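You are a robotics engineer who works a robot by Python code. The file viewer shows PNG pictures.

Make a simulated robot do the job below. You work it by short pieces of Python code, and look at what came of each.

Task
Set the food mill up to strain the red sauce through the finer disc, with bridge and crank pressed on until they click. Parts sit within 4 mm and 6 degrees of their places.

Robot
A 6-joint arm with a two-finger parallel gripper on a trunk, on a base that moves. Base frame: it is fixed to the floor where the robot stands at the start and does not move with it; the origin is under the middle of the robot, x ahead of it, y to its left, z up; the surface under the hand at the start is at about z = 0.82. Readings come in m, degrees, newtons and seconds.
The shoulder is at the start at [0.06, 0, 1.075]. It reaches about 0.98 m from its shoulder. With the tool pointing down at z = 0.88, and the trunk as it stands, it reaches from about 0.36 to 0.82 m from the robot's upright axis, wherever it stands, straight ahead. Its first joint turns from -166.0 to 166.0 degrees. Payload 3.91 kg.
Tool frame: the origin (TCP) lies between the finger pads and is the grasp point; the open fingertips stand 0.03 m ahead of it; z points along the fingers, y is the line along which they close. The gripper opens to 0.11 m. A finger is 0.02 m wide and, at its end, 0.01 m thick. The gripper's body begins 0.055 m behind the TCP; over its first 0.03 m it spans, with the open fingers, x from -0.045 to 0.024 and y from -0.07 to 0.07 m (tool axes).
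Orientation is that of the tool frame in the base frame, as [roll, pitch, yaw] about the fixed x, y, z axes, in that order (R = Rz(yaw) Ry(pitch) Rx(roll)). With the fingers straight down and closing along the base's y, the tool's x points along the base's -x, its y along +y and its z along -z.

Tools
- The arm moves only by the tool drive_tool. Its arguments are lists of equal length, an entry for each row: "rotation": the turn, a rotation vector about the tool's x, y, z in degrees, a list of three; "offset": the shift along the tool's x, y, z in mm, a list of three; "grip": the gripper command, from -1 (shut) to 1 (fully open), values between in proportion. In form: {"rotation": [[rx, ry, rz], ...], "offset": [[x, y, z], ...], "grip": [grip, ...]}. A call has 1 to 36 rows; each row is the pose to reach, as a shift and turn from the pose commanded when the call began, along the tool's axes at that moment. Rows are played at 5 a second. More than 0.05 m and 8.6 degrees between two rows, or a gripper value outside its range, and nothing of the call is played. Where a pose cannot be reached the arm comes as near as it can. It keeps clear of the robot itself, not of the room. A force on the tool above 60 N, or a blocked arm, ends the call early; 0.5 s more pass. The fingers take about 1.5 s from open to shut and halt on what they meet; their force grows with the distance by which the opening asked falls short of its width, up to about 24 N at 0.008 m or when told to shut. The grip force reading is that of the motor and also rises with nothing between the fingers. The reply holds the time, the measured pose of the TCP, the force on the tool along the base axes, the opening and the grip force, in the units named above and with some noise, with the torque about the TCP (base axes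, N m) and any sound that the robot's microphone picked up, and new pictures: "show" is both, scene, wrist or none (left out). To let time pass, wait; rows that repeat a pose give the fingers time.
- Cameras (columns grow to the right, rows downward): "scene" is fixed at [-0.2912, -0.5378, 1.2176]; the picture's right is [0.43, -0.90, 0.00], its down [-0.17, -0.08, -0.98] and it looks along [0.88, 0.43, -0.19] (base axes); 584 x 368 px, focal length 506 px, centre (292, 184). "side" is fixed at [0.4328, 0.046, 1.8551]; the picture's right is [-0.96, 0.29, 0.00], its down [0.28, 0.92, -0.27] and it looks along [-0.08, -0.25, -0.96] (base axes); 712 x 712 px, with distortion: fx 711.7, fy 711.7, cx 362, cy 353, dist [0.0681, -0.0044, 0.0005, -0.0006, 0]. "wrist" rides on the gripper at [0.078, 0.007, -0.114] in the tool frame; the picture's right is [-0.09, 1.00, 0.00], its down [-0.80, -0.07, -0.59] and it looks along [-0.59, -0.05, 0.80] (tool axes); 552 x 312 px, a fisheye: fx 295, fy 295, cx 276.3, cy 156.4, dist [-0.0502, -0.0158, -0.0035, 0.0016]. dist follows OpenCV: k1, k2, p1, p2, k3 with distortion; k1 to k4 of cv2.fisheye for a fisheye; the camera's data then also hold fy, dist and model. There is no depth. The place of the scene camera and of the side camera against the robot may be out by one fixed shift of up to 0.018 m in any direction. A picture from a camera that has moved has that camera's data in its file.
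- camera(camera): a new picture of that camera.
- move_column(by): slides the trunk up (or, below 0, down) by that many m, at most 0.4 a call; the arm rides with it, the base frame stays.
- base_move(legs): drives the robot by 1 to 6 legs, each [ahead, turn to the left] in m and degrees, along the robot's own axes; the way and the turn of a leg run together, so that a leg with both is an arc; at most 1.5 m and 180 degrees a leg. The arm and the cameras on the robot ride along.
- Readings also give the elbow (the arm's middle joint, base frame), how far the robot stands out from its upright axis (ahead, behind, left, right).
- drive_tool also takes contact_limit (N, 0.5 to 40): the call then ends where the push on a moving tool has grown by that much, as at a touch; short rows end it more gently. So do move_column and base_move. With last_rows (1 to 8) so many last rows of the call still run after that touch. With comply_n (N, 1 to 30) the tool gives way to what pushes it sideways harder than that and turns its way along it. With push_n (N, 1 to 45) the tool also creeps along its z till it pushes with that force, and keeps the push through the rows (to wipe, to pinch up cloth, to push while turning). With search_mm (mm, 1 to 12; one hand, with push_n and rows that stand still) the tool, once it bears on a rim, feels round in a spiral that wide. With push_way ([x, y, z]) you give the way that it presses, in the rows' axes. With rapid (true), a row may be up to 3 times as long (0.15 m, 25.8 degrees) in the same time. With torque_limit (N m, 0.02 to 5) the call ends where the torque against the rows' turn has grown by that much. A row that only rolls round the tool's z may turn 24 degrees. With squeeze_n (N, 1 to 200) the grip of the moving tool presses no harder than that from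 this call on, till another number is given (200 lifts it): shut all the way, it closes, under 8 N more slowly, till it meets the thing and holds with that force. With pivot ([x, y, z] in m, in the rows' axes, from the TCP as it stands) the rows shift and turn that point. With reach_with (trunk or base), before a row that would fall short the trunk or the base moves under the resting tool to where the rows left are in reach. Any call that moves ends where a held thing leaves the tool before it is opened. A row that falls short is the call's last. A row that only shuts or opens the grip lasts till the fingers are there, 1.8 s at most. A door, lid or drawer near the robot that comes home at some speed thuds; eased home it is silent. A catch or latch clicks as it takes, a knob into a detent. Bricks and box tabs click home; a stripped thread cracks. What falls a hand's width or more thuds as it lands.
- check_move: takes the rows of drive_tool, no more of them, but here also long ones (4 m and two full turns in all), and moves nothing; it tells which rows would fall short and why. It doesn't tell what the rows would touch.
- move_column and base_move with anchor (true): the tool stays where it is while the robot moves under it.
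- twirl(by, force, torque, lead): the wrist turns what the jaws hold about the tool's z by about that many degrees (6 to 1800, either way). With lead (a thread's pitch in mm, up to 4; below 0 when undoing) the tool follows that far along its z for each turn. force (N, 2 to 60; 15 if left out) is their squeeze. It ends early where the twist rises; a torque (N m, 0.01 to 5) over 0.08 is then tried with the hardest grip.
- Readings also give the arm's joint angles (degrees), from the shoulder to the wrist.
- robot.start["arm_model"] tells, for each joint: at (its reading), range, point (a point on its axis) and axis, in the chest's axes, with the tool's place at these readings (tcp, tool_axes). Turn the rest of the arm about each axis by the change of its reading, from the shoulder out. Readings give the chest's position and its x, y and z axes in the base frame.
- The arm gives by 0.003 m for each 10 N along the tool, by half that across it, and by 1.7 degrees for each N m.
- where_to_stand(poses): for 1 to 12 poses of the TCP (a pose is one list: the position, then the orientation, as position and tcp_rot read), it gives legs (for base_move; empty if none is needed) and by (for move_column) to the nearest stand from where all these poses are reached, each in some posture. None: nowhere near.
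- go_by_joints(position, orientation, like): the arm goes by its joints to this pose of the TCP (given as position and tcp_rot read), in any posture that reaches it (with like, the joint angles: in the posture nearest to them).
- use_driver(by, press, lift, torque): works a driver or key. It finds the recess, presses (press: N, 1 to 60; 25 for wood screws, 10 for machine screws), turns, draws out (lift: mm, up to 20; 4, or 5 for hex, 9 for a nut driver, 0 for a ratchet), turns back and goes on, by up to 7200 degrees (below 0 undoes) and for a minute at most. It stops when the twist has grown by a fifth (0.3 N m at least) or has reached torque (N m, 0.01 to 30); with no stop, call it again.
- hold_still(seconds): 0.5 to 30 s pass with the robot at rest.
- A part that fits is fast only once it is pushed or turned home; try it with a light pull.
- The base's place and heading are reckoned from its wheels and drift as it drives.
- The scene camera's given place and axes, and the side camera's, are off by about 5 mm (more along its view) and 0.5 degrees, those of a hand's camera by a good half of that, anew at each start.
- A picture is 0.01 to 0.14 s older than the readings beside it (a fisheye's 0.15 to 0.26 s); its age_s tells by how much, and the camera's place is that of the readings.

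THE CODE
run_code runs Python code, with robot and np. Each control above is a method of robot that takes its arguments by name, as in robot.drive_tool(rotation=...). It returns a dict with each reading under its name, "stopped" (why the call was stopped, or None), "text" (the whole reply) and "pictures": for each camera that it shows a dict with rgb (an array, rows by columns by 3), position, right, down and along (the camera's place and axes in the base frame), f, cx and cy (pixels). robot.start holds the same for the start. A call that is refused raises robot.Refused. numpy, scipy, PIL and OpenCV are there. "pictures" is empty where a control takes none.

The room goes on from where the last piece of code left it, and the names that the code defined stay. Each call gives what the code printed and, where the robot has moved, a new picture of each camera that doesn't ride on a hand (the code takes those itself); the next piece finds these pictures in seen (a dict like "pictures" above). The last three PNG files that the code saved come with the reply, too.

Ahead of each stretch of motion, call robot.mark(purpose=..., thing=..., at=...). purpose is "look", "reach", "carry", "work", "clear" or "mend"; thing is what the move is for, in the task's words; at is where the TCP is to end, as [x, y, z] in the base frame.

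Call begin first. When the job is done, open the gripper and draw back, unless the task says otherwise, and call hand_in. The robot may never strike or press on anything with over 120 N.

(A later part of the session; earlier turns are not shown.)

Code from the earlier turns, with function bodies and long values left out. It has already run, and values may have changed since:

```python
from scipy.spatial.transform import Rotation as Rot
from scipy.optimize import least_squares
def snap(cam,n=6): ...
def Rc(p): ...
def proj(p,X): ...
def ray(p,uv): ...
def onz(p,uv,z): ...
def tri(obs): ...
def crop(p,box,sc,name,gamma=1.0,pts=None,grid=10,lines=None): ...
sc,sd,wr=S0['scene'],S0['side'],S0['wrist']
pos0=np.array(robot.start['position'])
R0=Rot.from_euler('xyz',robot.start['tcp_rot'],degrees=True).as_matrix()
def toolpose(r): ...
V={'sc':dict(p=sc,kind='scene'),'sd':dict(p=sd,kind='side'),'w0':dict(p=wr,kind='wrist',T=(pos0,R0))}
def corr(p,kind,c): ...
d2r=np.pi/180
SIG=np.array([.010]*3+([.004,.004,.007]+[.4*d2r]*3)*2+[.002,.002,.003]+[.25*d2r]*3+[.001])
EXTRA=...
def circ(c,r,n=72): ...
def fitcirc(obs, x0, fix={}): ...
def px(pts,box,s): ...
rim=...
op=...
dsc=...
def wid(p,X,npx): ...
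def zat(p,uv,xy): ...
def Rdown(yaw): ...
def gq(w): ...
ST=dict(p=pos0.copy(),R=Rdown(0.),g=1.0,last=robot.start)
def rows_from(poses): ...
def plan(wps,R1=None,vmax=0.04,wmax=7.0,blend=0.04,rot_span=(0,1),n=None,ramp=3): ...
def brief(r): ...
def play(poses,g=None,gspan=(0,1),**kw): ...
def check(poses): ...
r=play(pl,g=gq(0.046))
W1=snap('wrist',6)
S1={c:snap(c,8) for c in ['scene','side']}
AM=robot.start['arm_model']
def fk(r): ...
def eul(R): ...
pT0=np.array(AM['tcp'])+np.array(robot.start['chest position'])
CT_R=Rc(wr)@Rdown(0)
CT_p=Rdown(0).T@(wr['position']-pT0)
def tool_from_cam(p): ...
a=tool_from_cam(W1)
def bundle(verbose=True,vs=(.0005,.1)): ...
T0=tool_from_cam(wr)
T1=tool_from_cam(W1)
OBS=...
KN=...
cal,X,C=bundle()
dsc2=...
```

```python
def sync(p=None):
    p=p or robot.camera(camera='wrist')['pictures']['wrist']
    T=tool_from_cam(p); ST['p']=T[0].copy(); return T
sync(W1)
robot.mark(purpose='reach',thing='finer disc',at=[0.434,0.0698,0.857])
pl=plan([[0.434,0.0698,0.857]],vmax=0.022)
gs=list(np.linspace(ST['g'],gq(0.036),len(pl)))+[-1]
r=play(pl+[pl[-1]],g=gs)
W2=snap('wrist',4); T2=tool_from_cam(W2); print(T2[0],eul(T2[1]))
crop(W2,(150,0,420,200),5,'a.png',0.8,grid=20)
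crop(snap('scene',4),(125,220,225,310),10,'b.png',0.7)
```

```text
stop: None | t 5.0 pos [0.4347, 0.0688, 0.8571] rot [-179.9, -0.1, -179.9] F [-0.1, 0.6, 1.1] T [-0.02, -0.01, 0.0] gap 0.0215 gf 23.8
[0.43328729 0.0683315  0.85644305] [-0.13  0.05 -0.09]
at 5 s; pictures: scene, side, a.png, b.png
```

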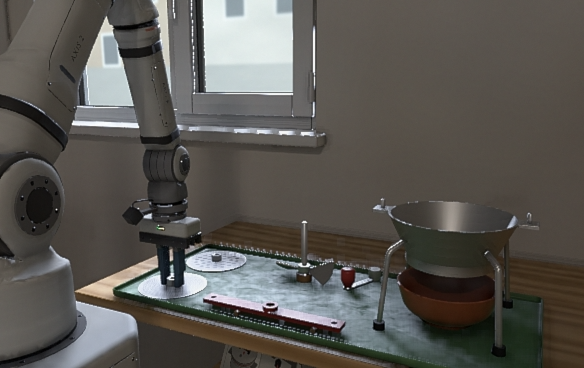

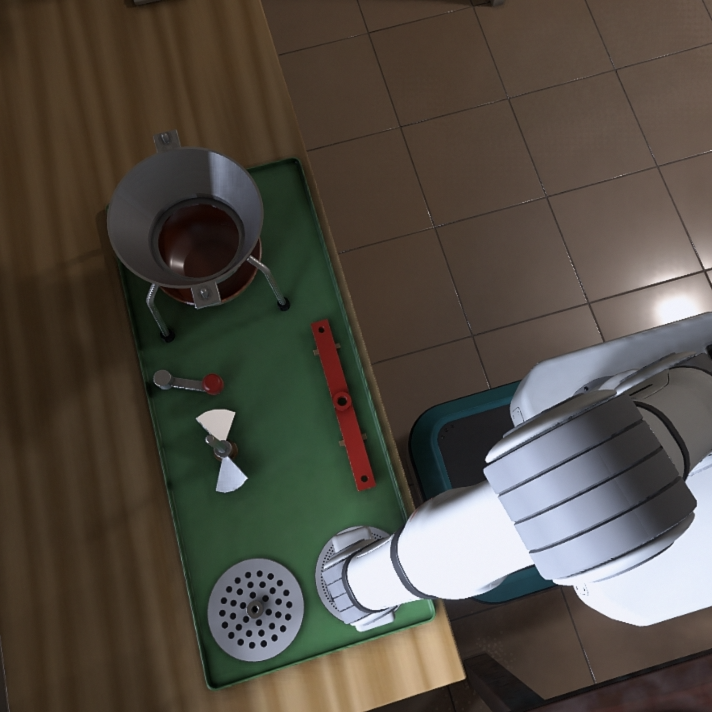

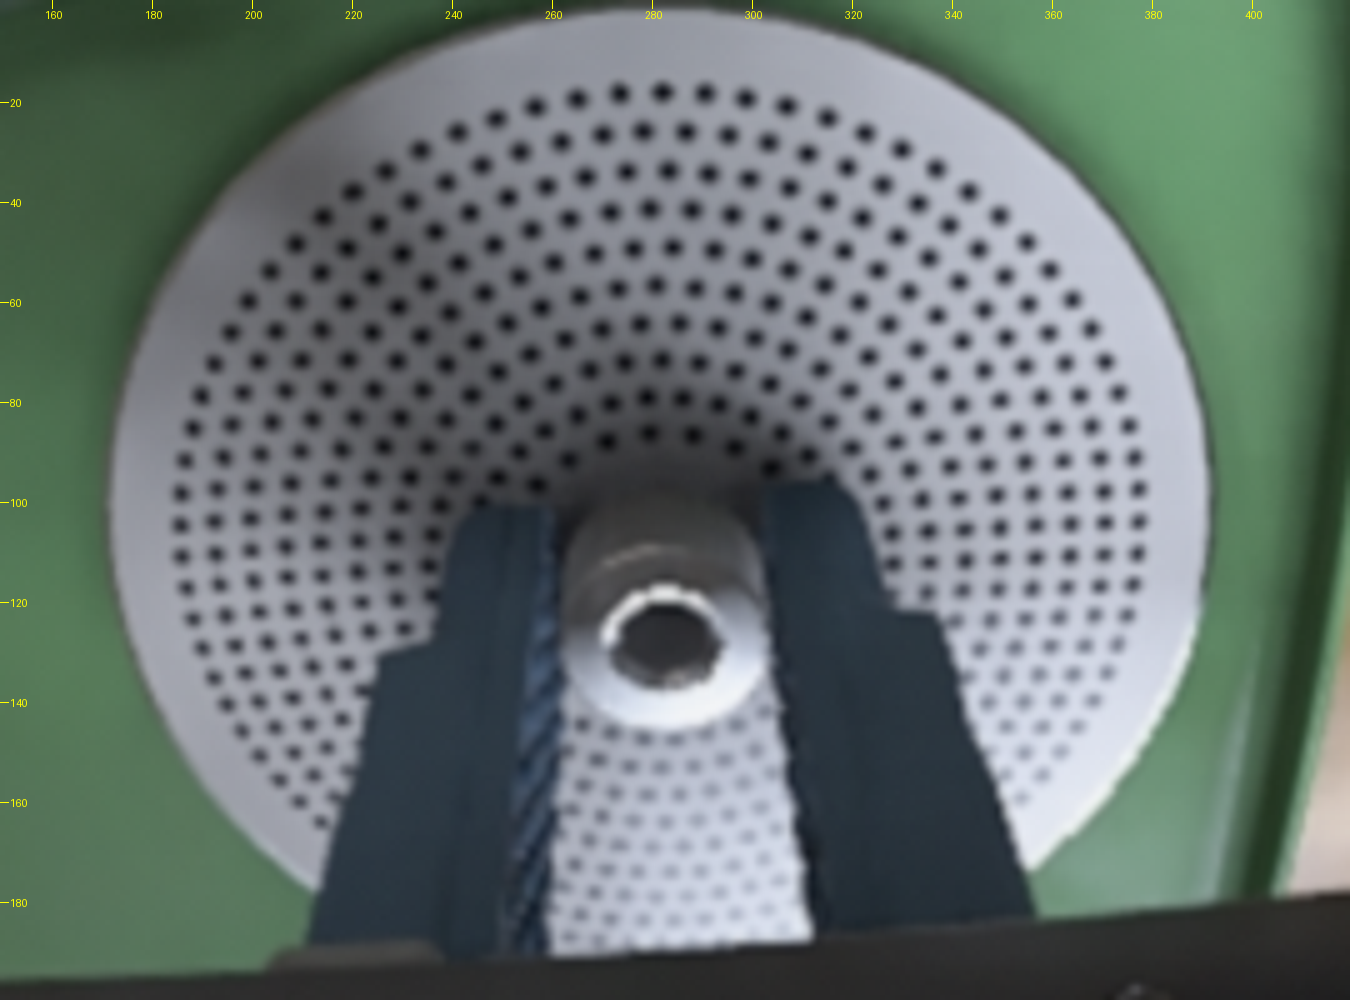

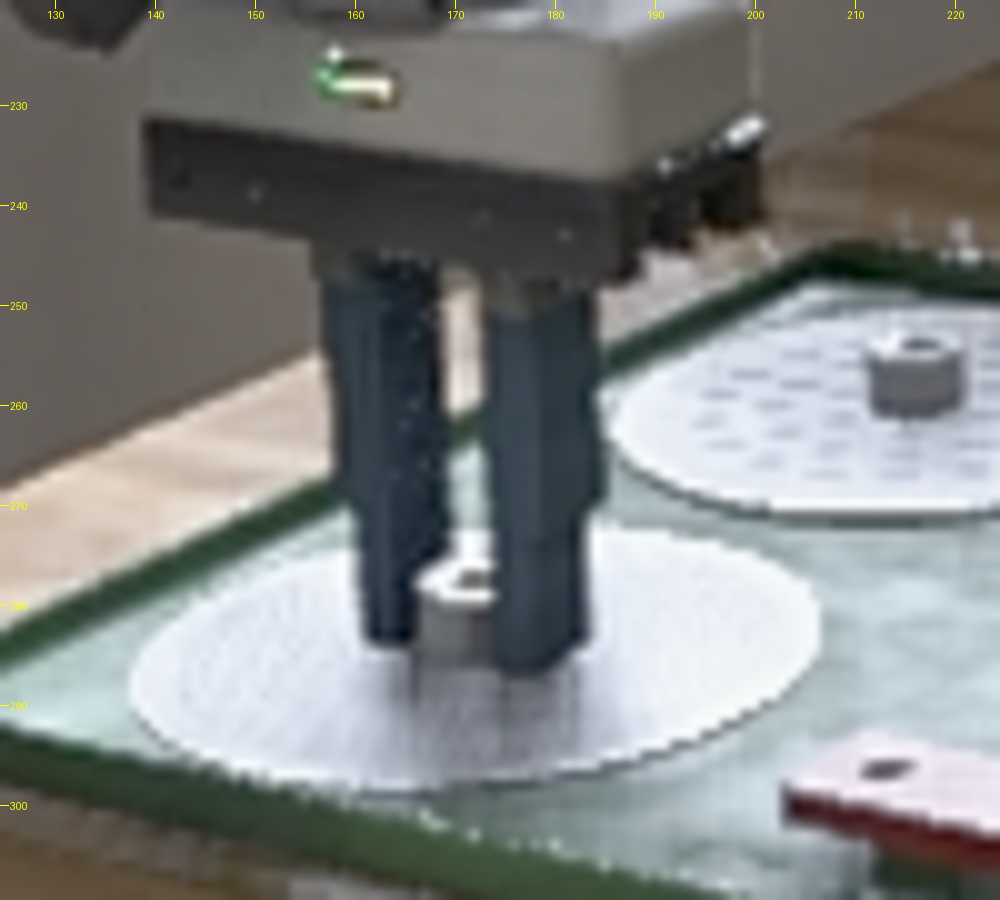

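```python
LOG=[]
def logpose(r,W=None):
    W=W or robot.camera(camera='wrist')['pictures']['wrist']
    a=np.array(r['position']); b,Rb=fk(r); c,Rcam=tool_from_cam(W)
    LOG.append((ST['p'].copy(),a,b,c))
    print('cmd',ST['p'].round(4),'read-cmd',((a-ST['p'])*1000).round(1),'fk',((b-ST['p'])*1000).round(1),'cam',((c-ST['p'])*1000).round(1),'rot cmd',eul(ST['R']),'fk',eul(Rb),'cam',eul(Rcam))
logpose(r,W2)
M=np.array([0.5247,-0.4265])
robot.mark(purpose='carry',thing='finer disc',at=[M[0],M[1],0.96])
pl=plan([[0.434,0.0698,0.96],[0.495,-0.20,1.09],[M[0],M[1],1.09],[M[0],M[1],1.05]],blend=[0.07,0.1,0.04],vmax=0.04)
check(pl)
r=play(pl)
W3=snap('wrist',6); logpose(r,W3)
c3=corr(W3,'wrist',cal)
crop(W3,(0,0,552,312),3,'a.png',0.8,grid=20,pts=proj(c3,[X['pegL'],X['pegR']]),lines=[proj(c3,circ([*M,.9968],.0997))])
S3={c:snap(c,6) for c in ['scene','side']}
crop(S3['scene'],(360,130,550,290),7,'b.png',0.7)
```

```text
cmd [0.434  0.0698 0.857 ] read-cmd [ 0.7 -1.   0.1] fk [ 0.5 -1.8  0.1] cam [-0.7 -1.5 -0.6] rot cmd [0. 0. 0.] fk [-0.11  0.09 -0.01] cam [-0.13  0.05 -0.09]
19 every row is in reach
stop: None | t 9.3 pos [0.5228, -0.4261, 1.0497] rot [-179.9, -0.1, 180.0] F [-0.9, -0.6, -0.5] T [0.04, 0.0, -0.01] gap 0.0215 gf 24.0
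cmd [ 0.5247 -0.4265  1.05  ] read-cmd [-1.9  0.4 -0.3] fk [-0.4 -0.8 -0.2] cam [-1.1  0.8 -2. ] rot cmd [0. 0. 0.] fk [-0.14  0.   -0.06] cam [-0.08  0.03 -0.05]
at 9 s; pictures: scene, side, a.png, b.png
```

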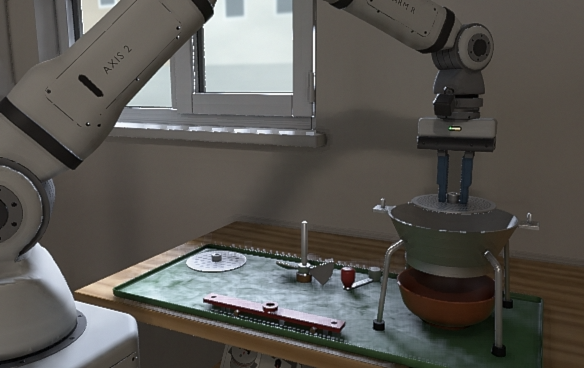

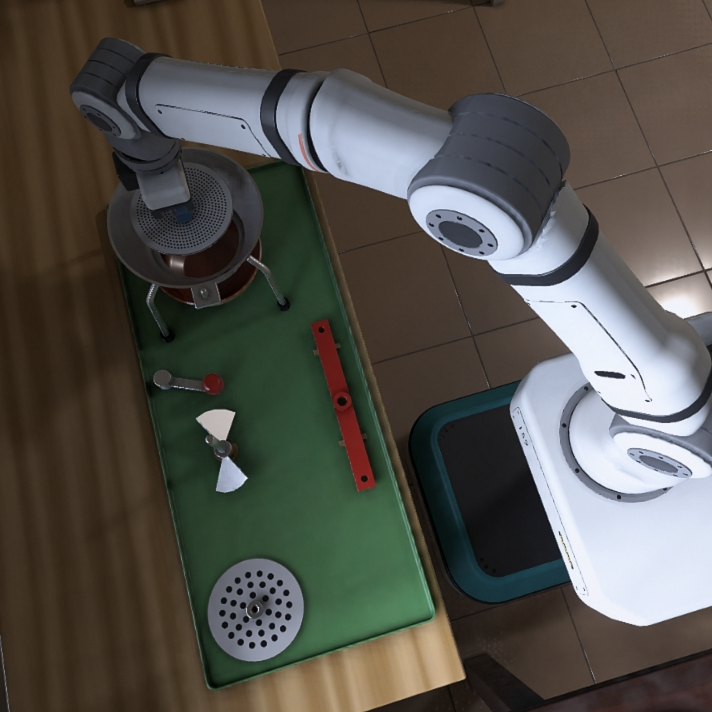

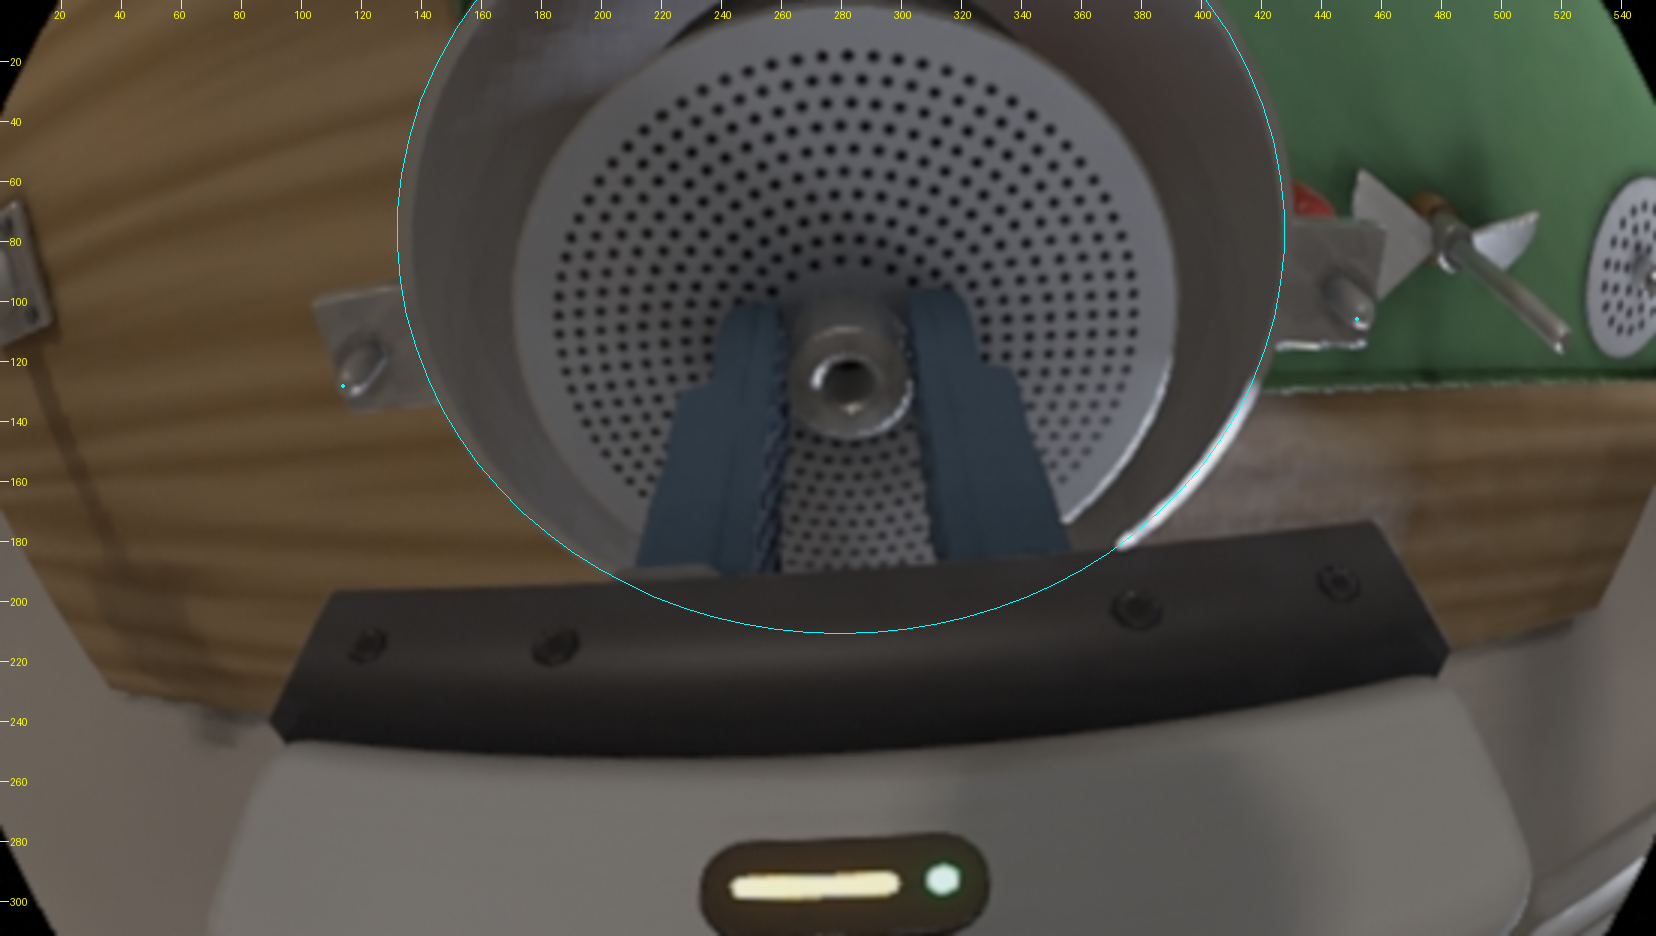

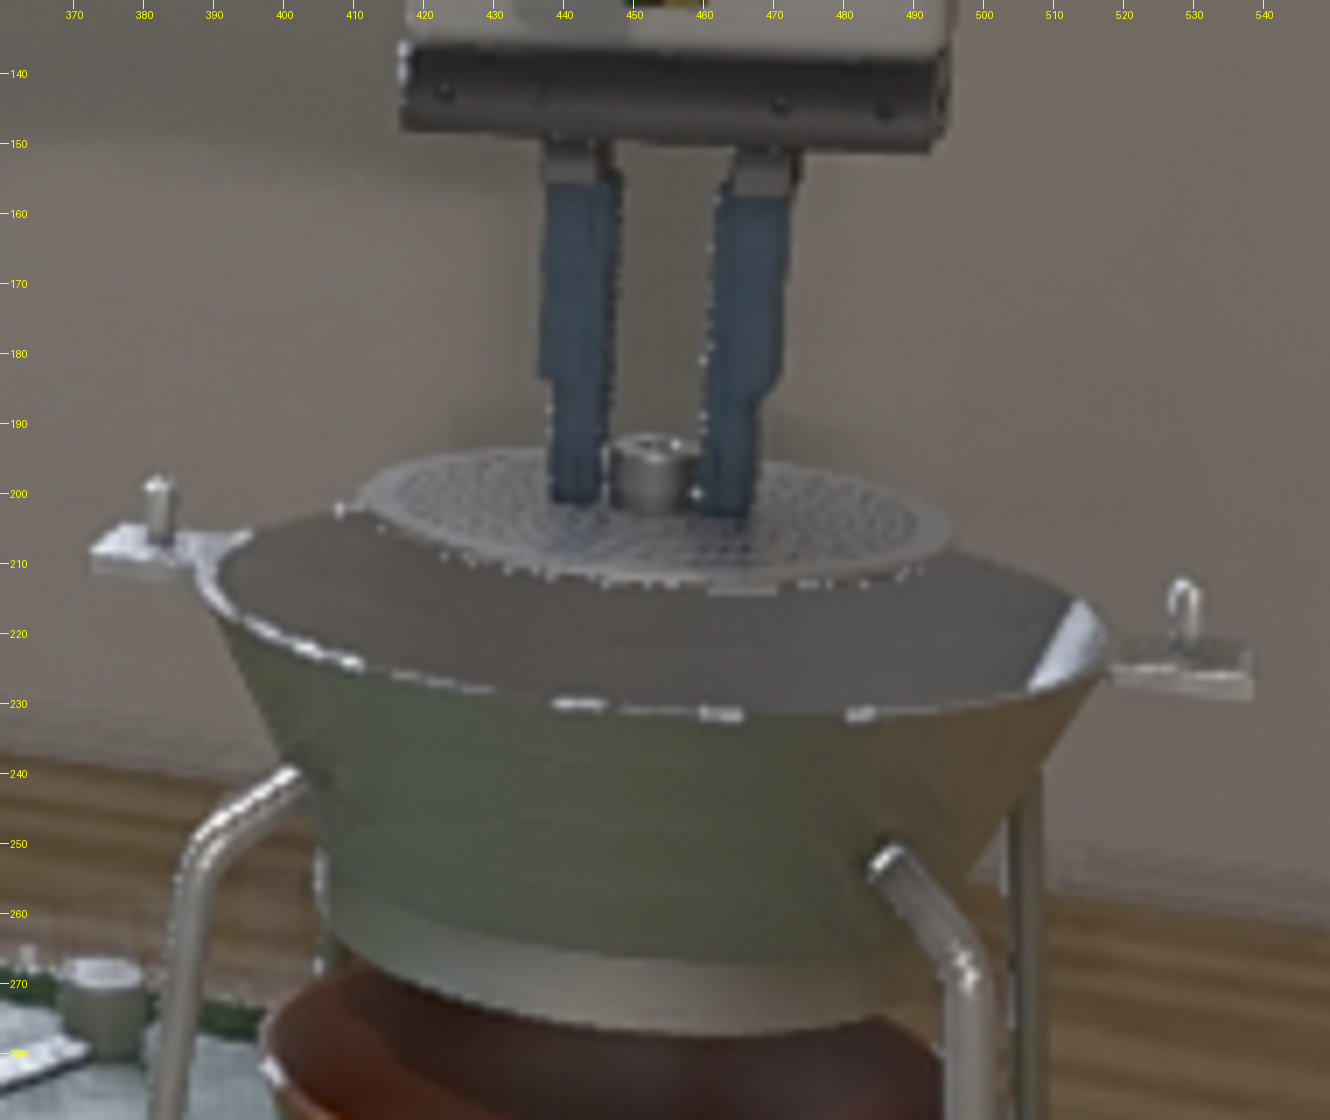

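```python
CT_p=np.array([0.0782,0.0067,-0.1142])
def est_tool(r,cmd=None):
    b,Rb=fk(r); cmd=ST['p'] if cmd is None else cmd
    return .5*(cmd+np.array([0,-.0007,0]))+.5*b,Rb
def wcam(W,T):
    q=dict(W); q['position']=T[0]+T[1]@CT_p; q['right'],q['down'],q['along']=CT_R@T[1].T; return q
T0=(np.array([.3949,-.1694,1.2159]),Rdown(0))
T1=(np.array([.4353,.0694,.9254]),Rot.from_euler('xyz',[-.08,-.1,-.15],degrees=True).as_matrix()@Rdown(0))
T3=est_tool(r)
V['w0']['p']=wcam(wr,T0); V['w1']['p']=wcam(W1,T1); V['w3']=dict(p=wcam(W3,T3),kind='wrist')
KN=[(v,x,uv,s,(T0 if T[0][2]>1.1 else T1)) for v,x,uv,s,T in KN]
crop(W3,(420,45,545,135),10,'a.png',0.7)
crop(W3,(90,85,170,150),10,'b.png',0.7)
crop(S3['side'],(100,140,270,310),7,'c.png',0.7)
```

```text
at 9 s; pictures: a.png, b.png, c.png
```

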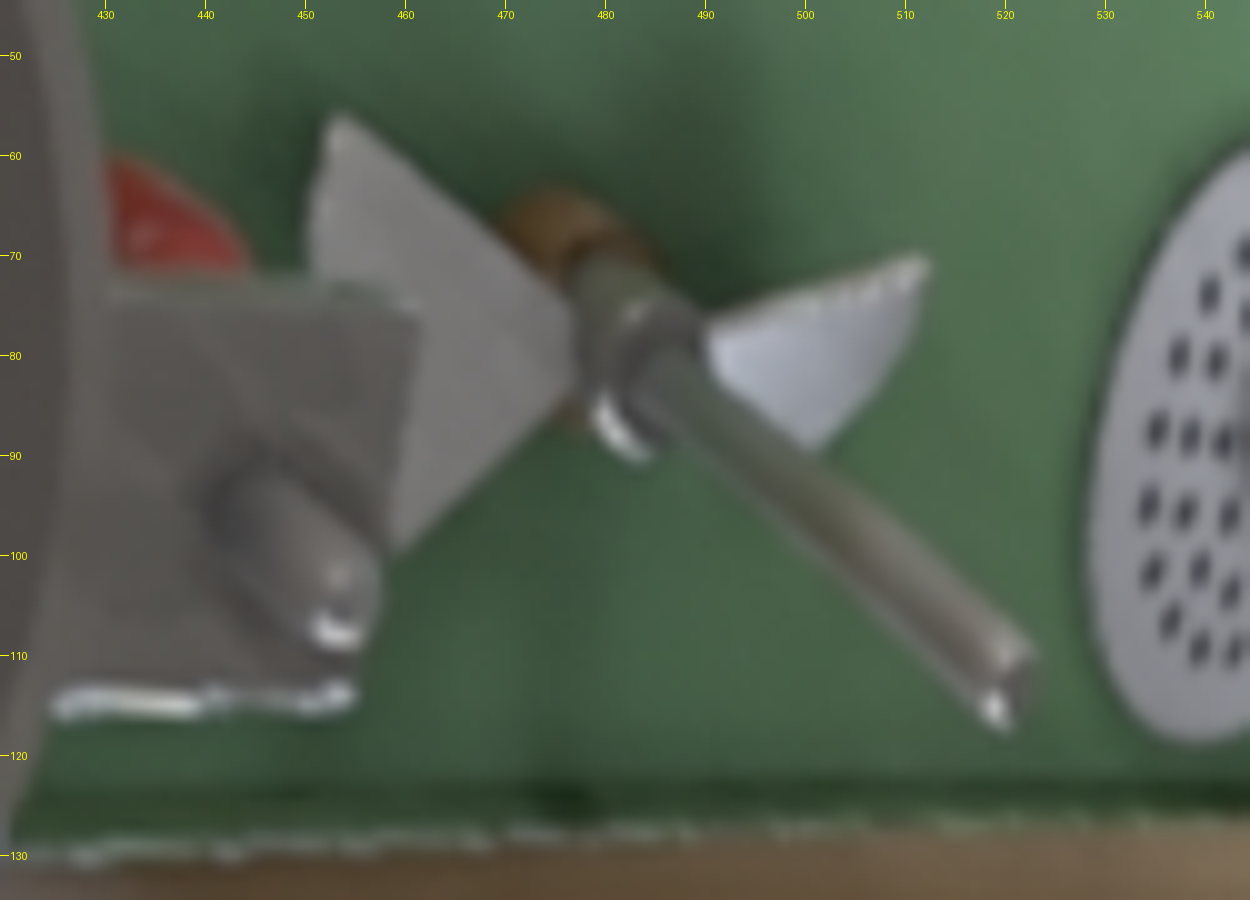

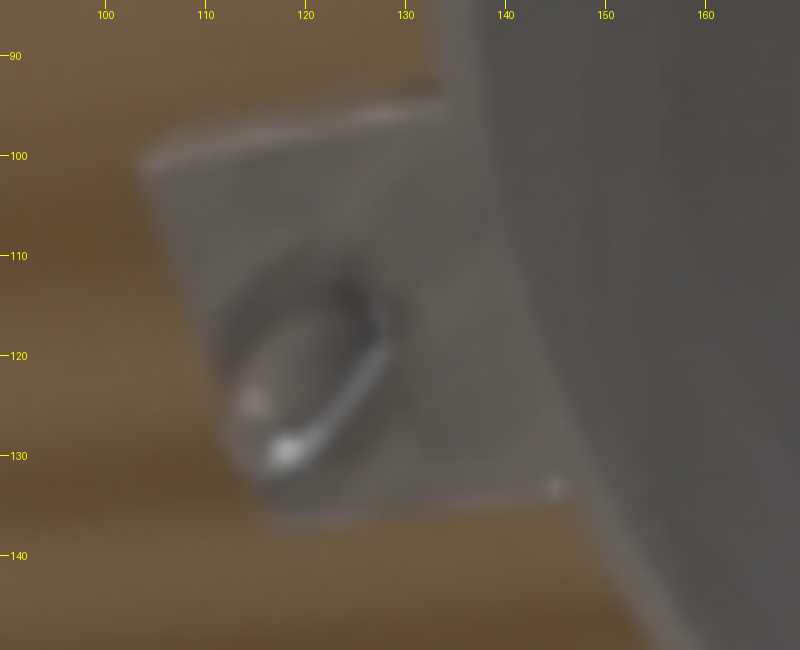

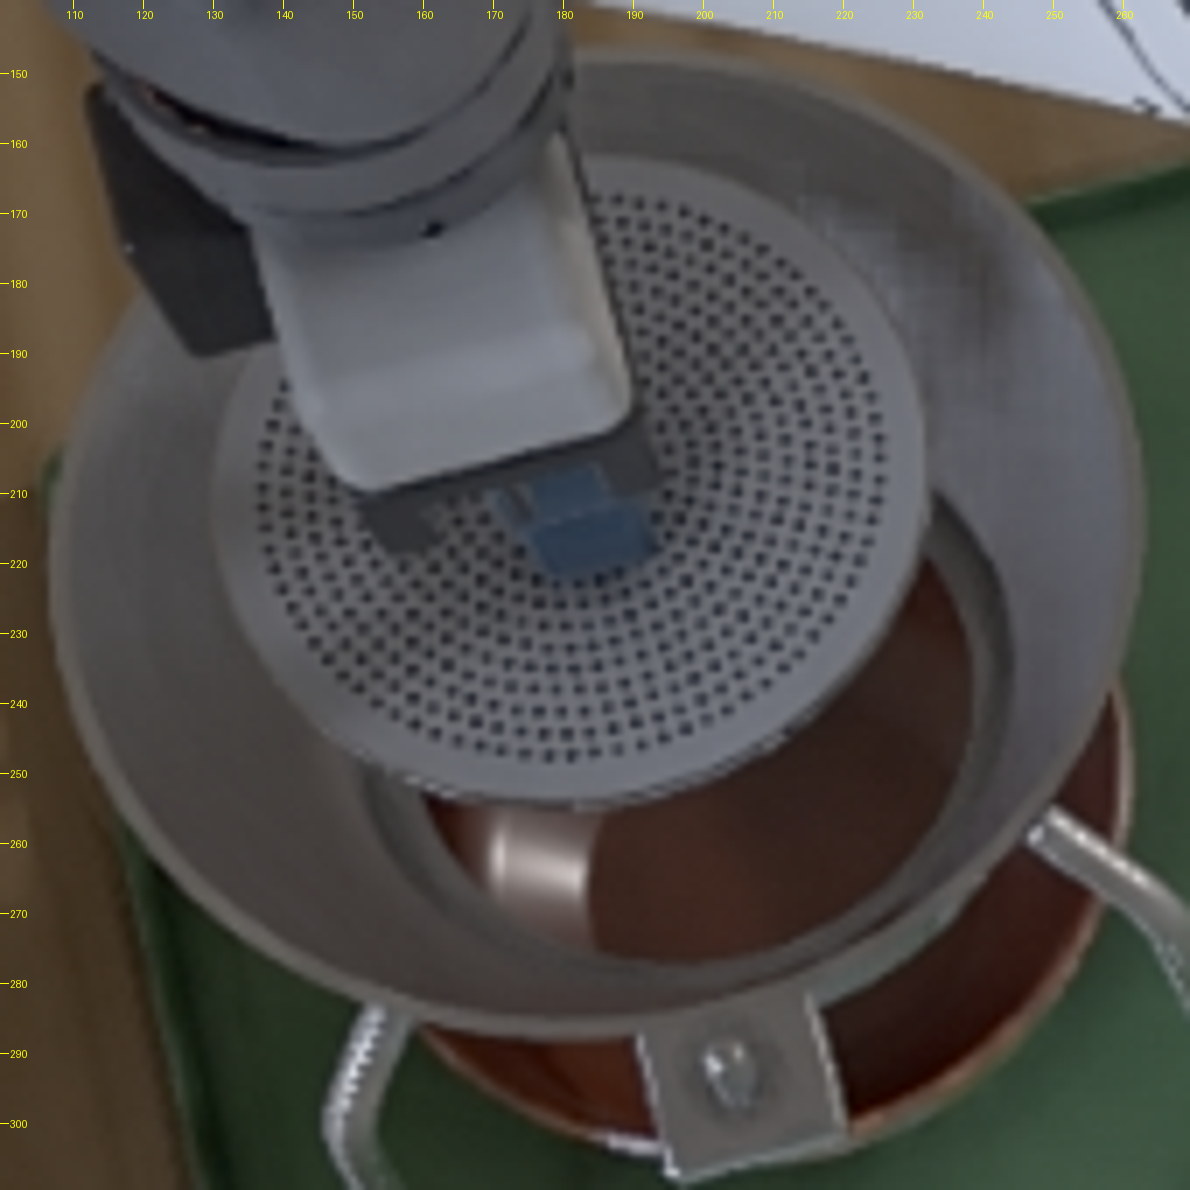

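```python
OBS+=[('pegL','w3',(454.3,105.3),.8),('pegR','w3',(115.3,128.3),.8),('shaft','w3',(520.8,113),.8),('hub3','w3',(282.6,126.9),.5),('hub3','sc',(452.9,193.0),.4)]
KN+=[('sc',np.array((.01,.0107,.03)),(445.0,201.3),.7,T3),('sc',np.array((.01,-.0107,.03)),(459.2,203),.7,T3),
('w3',np.array((.01,-.0107,.03)),(259.6,100.4),1.,T3),('w3',np.array((.01,.0107,.03)),(302.2,96),1.,T3)]
EXTRA.append(lambda X:(X['hub3'][1]-T3[0][1])/.0005)
cal,X,C=bundle(vs=(.0004,.07))
b3=(100,140)
d3=[(C['sd'],px([(212,505),(240,390),(600,157),(740,185),(860,280),(925,450),(890,610),(780,735),(580,803),(420,780),(270,660)],b3,7)),
(C['sc'],px([(357,497),(420,458),(520,447),(800,463),(900,488),(955,528),(880,575),(740,586),(560,571),(420,540)],(360,130),7)),
(C['w3'],px([(108,510),(135,345),(230,180),(400,65),(660,5),(900,60),(1080,185),(1185,345),(1213,500),(1180,670),(1040,860),(160,710),(300,875)],(150,0),5))]
print('disc',fitcirc(d3,(.524,-.426,1.017,.065)))
rim2=[(C['sd'],np.r_[rim[0][1],px([(1143,520),(1115,680),(1100,340)],b3,7)]),(C['sc'],rim[1][1]),(C['w0'],rim[2][1]),(C['w3'],px([(398,230),(420,100),(475,5),(420,360),(500,485),(600,565),(1290,230),(1270,90),(1215,5),(1262,380),(1190,490)],(0,0),3))]
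print('rim',fitcirc(rim2,(.524,-.426,1.0,.1)), 'pegs',(X['pegL']+X['pegR'])/2)
print('T3',T3[0],'cmd',ST['p'])
for z in (.92,.925,.93): print(fitcirc([(C['sd'],op[0][1])],(.524,-.426,z,.056),{2:z}))
```

```text
kn sc [ 0.8 -0.6]
kn sc [-1.4  0.2]
cost 15.3 c [-0.2 -0.2 -1.1 -0.2  0.4  0.3  0.9  0.  -0.2 -0.  -0.3  0.1 -0.7 -0.3
  0.7 -1.4  0.5 -0.   0.2  0.2  0.2  1. ]
bL [ 0.3958 -0.0521  0.8378] [0.7 0.6 0.9]
bR [ 0.3945 -0.2788  0.8379] [0.9 0.7 0.9]
bmid [ 0.3951 -0.1654  0.8457] [0.8 0.6 1. ]
chub [ 0.633  -0.2719  0.8443] [1.2 0.8 1.4]
coarse [0.583  0.0684 0.8382] [1.1 0.9 1.2]
f1 [ 0.4374 -0.3379  0.827 ] [1.3 1.  1.3]
f2 [ 0.4368 -0.5156  0.827 ] [2.  1.1 1.4]
f3 [ 0.6142 -0.3393  0.8266] [1.5 1.3 1.6]
fine [0.4344 0.0692 0.8382] [0.8 0.6 1.2]
hub3 [ 0.5252 -0.4272  1.0326] [0.8 0.3 1. ]
knob [ 0.5634 -0.2392  0.8634] [1.1 0.8 1.3]
pegL [ 0.5265 -0.3127  1.0131] [0.8 0.7 0.8]
pegR [ 0.5249 -0.5388  1.0133] [0.9 0.8 0.9]
shaft [ 0.5729 -0.1464  0.9418] [0.9 0.7 1.1]
disc (array([ 0.5259, -0.4274,  1.0181,  0.0646]), np.float64(0.67))
rim (array([ 0.5255, -0.4266,  0.998 ,  0.0999]), np.float64(0.79)) pegs [ 0.52571237 -0.42574047  1.01319953]
T3 [ 0.52449071 -0.42725861  1.04989414] cmd [ 0.5247 -0.4265  1.05  ]
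(array([ 0.5254, -0.4285,  0.92  ,  0.0563]), np.float64(0.22))
(array([ 0.5249, -0.4259,  0.925 ,  0.056 ]), np.float64(0.22))
(array([ 0.5244, -0.4234,  0.93  ,  0.0557]), np.float64(0.22))
at 9 s; pictures: none, as the robot has not moved
```

```python
Mc=np.array([0.5247,-0.4254])
robot.mark(purpose='carry',thing='finer disc',at=[Mc[0],Mc[1],0.9595])
r=play(plan([[*Mc,0.978]],vmax=0.022))
pl=[(np.array([*Mc,z]),ST['R']) for z in np.r_[np.arange(0.974,0.9645,-0.004),np.arange(0.9635,0.953,-0.002)]]
r=play(pl,contact_limit=4)
W4=snap('wrist',4); logpose(r,W4)
crop(W4,(60,0,500,220),3.5,'a.png',0.7,grid=20)
crop(snap('side',4),(100,140,270,310),7,'c.png',0.7)
```

```text
stop: None | t 10.8 pos [0.5246, -0.4274, 0.9787] rot [-179.9, -0.1, -179.9] F [0.3, -1.0, -1.7] T [0.0, 0.02, -0.03] gap 0.0215 gf 24.3
stop: stopped in row 9: the force on the tool changed by as much as was asked; the commanded pose now lies on the row's line, as far along as the tool got | t 13.2 pos [0.5242, -0.4271, 0.9566] rot [-179.9, 0.0, 180.0] F [0.9, -0.3, 0.9] T [0.03, -0.06, -0.06] gap 0.0215 gf 24.0
  > stopped in row 9: the force on the tool changed by as much as was asked; the commanded pose now lies on the row's line, as far along as the tool got
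cmd [ 0.5242 -0.4271  0.9566] read-cmd [0. 0. 0.] fk [ 0.8  0.7 -0.2] cam [ 1.  -2.1  0. ] rot cmd [0. 0. 0.] fk [-0.06  0.06 -0.04] cam [-0.08 -0.02 -0.01]
at 13 s; pictures: scene, side, a.png, c.png
```

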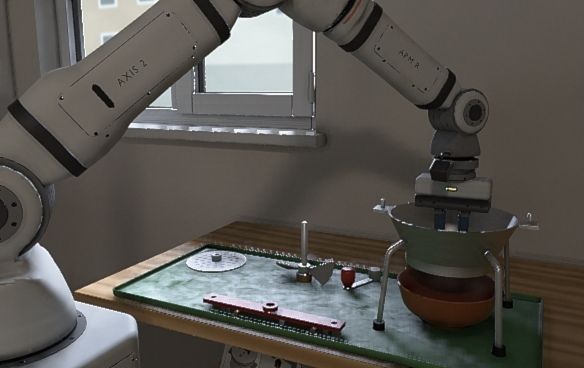

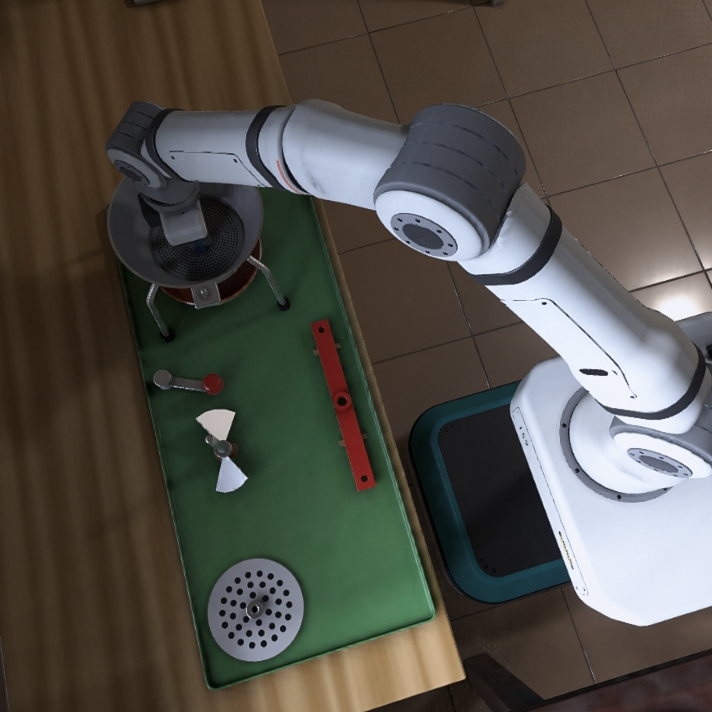

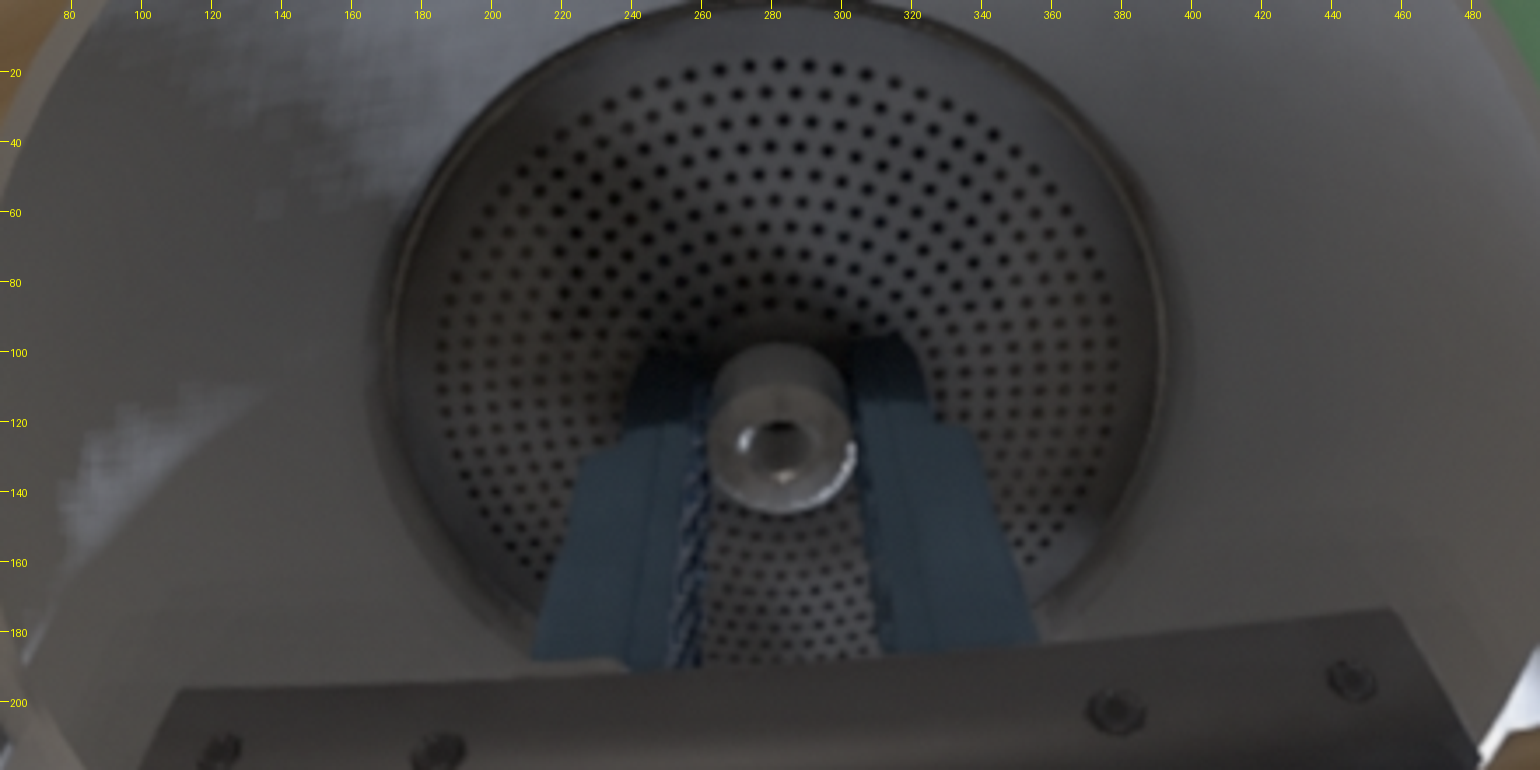

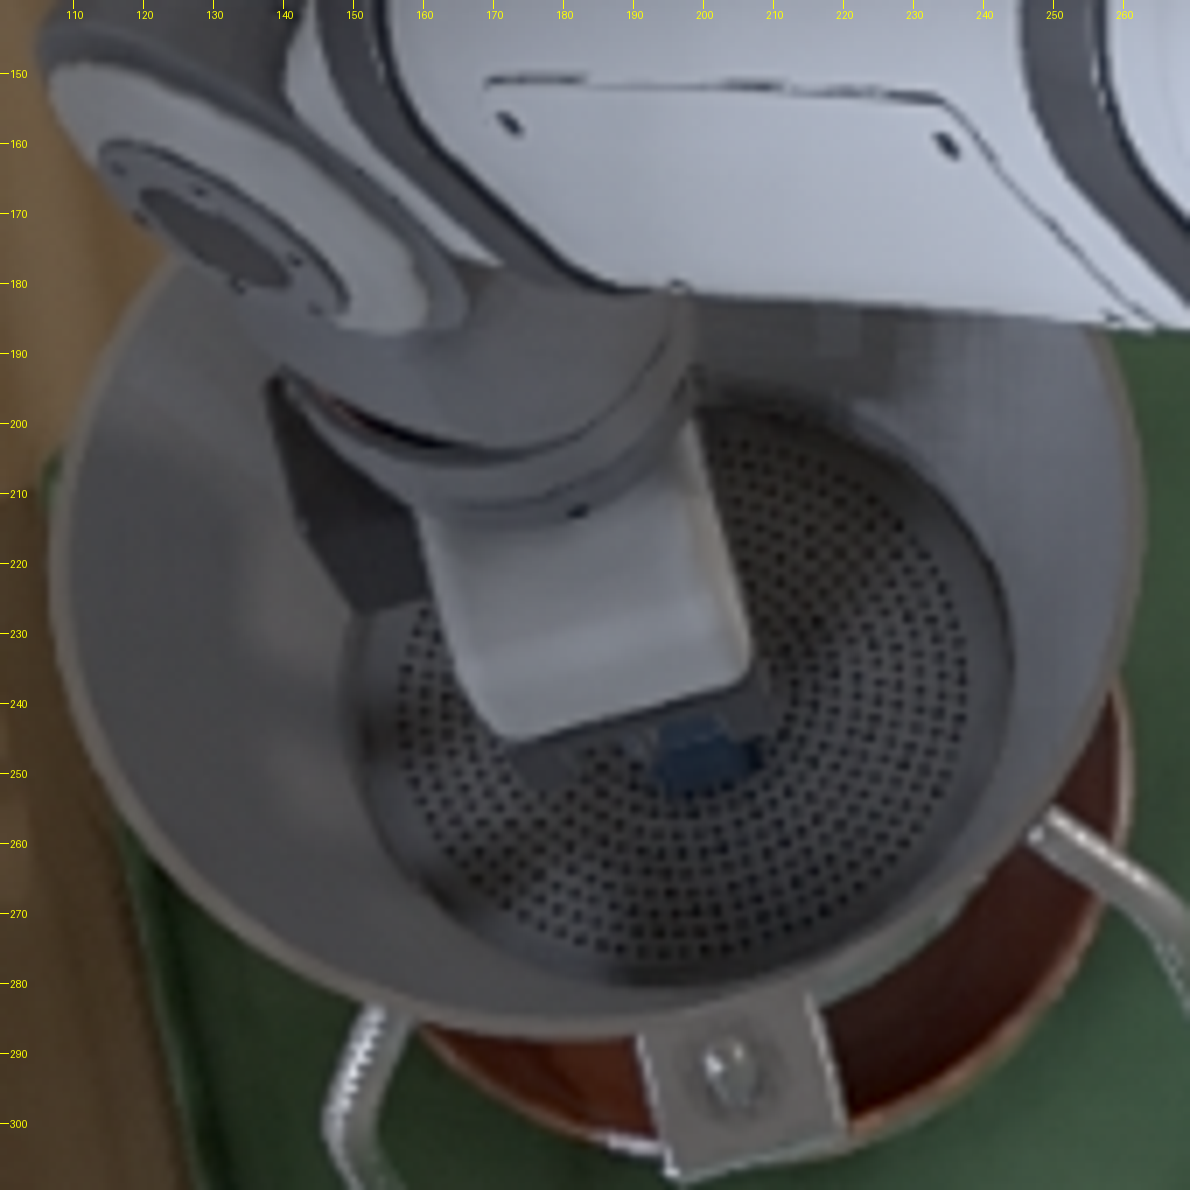

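```python
ST['p']=np.array([*Mc,0.9565])
robot.mark(purpose='clear',thing='finer disc',at=[Mc[0],Mc[1],0.9565])
r=play([(ST['p'].copy(),ST['R'])],g=gq(0.040))
SH=np.array([0.5729,-0.1457])
robot.mark(purpose='reach',thing='blade with its shaft',at=[SH[0],SH[1],0.925])
pl=plan([[*Mc,1.085],[*SH,1.075],[*SH,0.985]],blend=[0.06,0.08],vmax=0.04)
check(pl)
r=play(pl)
W5=snap('wrist',6); logpose(r,W5); T5=est_tool(r)
V['w5']=dict(p=wcam(W5,T5),kind='wrist'); c5=corr(V['w5']['p'],'wrist',cal)
crop(W5,(0,0,552,312),3,'a.png',0.8,grid=20,pts=proj(c5,[X[k] for k in ['shaft','knob','chub','pegL','coarse']]))
S5={c:snap(c,6) for c in ['scene','side']}
crop(S5['side'],(100,120,290,320),6,'b.png',0.7)
crop(W5,(210,10,350,150),8,'c.png',0.8)
```

```text
stop: None | t 13.8 pos [0.5243, -0.4271, 0.9563] rot [-179.9, 0.0, 180.0] F [-0.2, -0.7, -0.2] T [0.0, -0.04, -0.02] gap 0.0402 gf 0.0
  > mean force: [-0.23, -0.15, 0.37]
14 every row is in reach
stop: None | t 17.0 pos [0.5735, -0.1472, 0.9862] rot [-179.9, -0.1, 180.0] F [0.9, -0.4, 0.0] T [0.03, 0.01, -0.02] gap 0.0403 gf 0.1
cmd [ 0.5729 -0.1457  0.985 ] read-cmd [ 0.6 -1.5  1.2] fk [ 0.2 -0.9  1.2] cam [-1.5 -1.4  0.9] rot cmd [0. 0. 0.] fk [-0.07  0.04 -0.03] cam [-0.03  0.02 -0.11]
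at 17 s; pictures: scene, side, a.png, b.png, c.png
```

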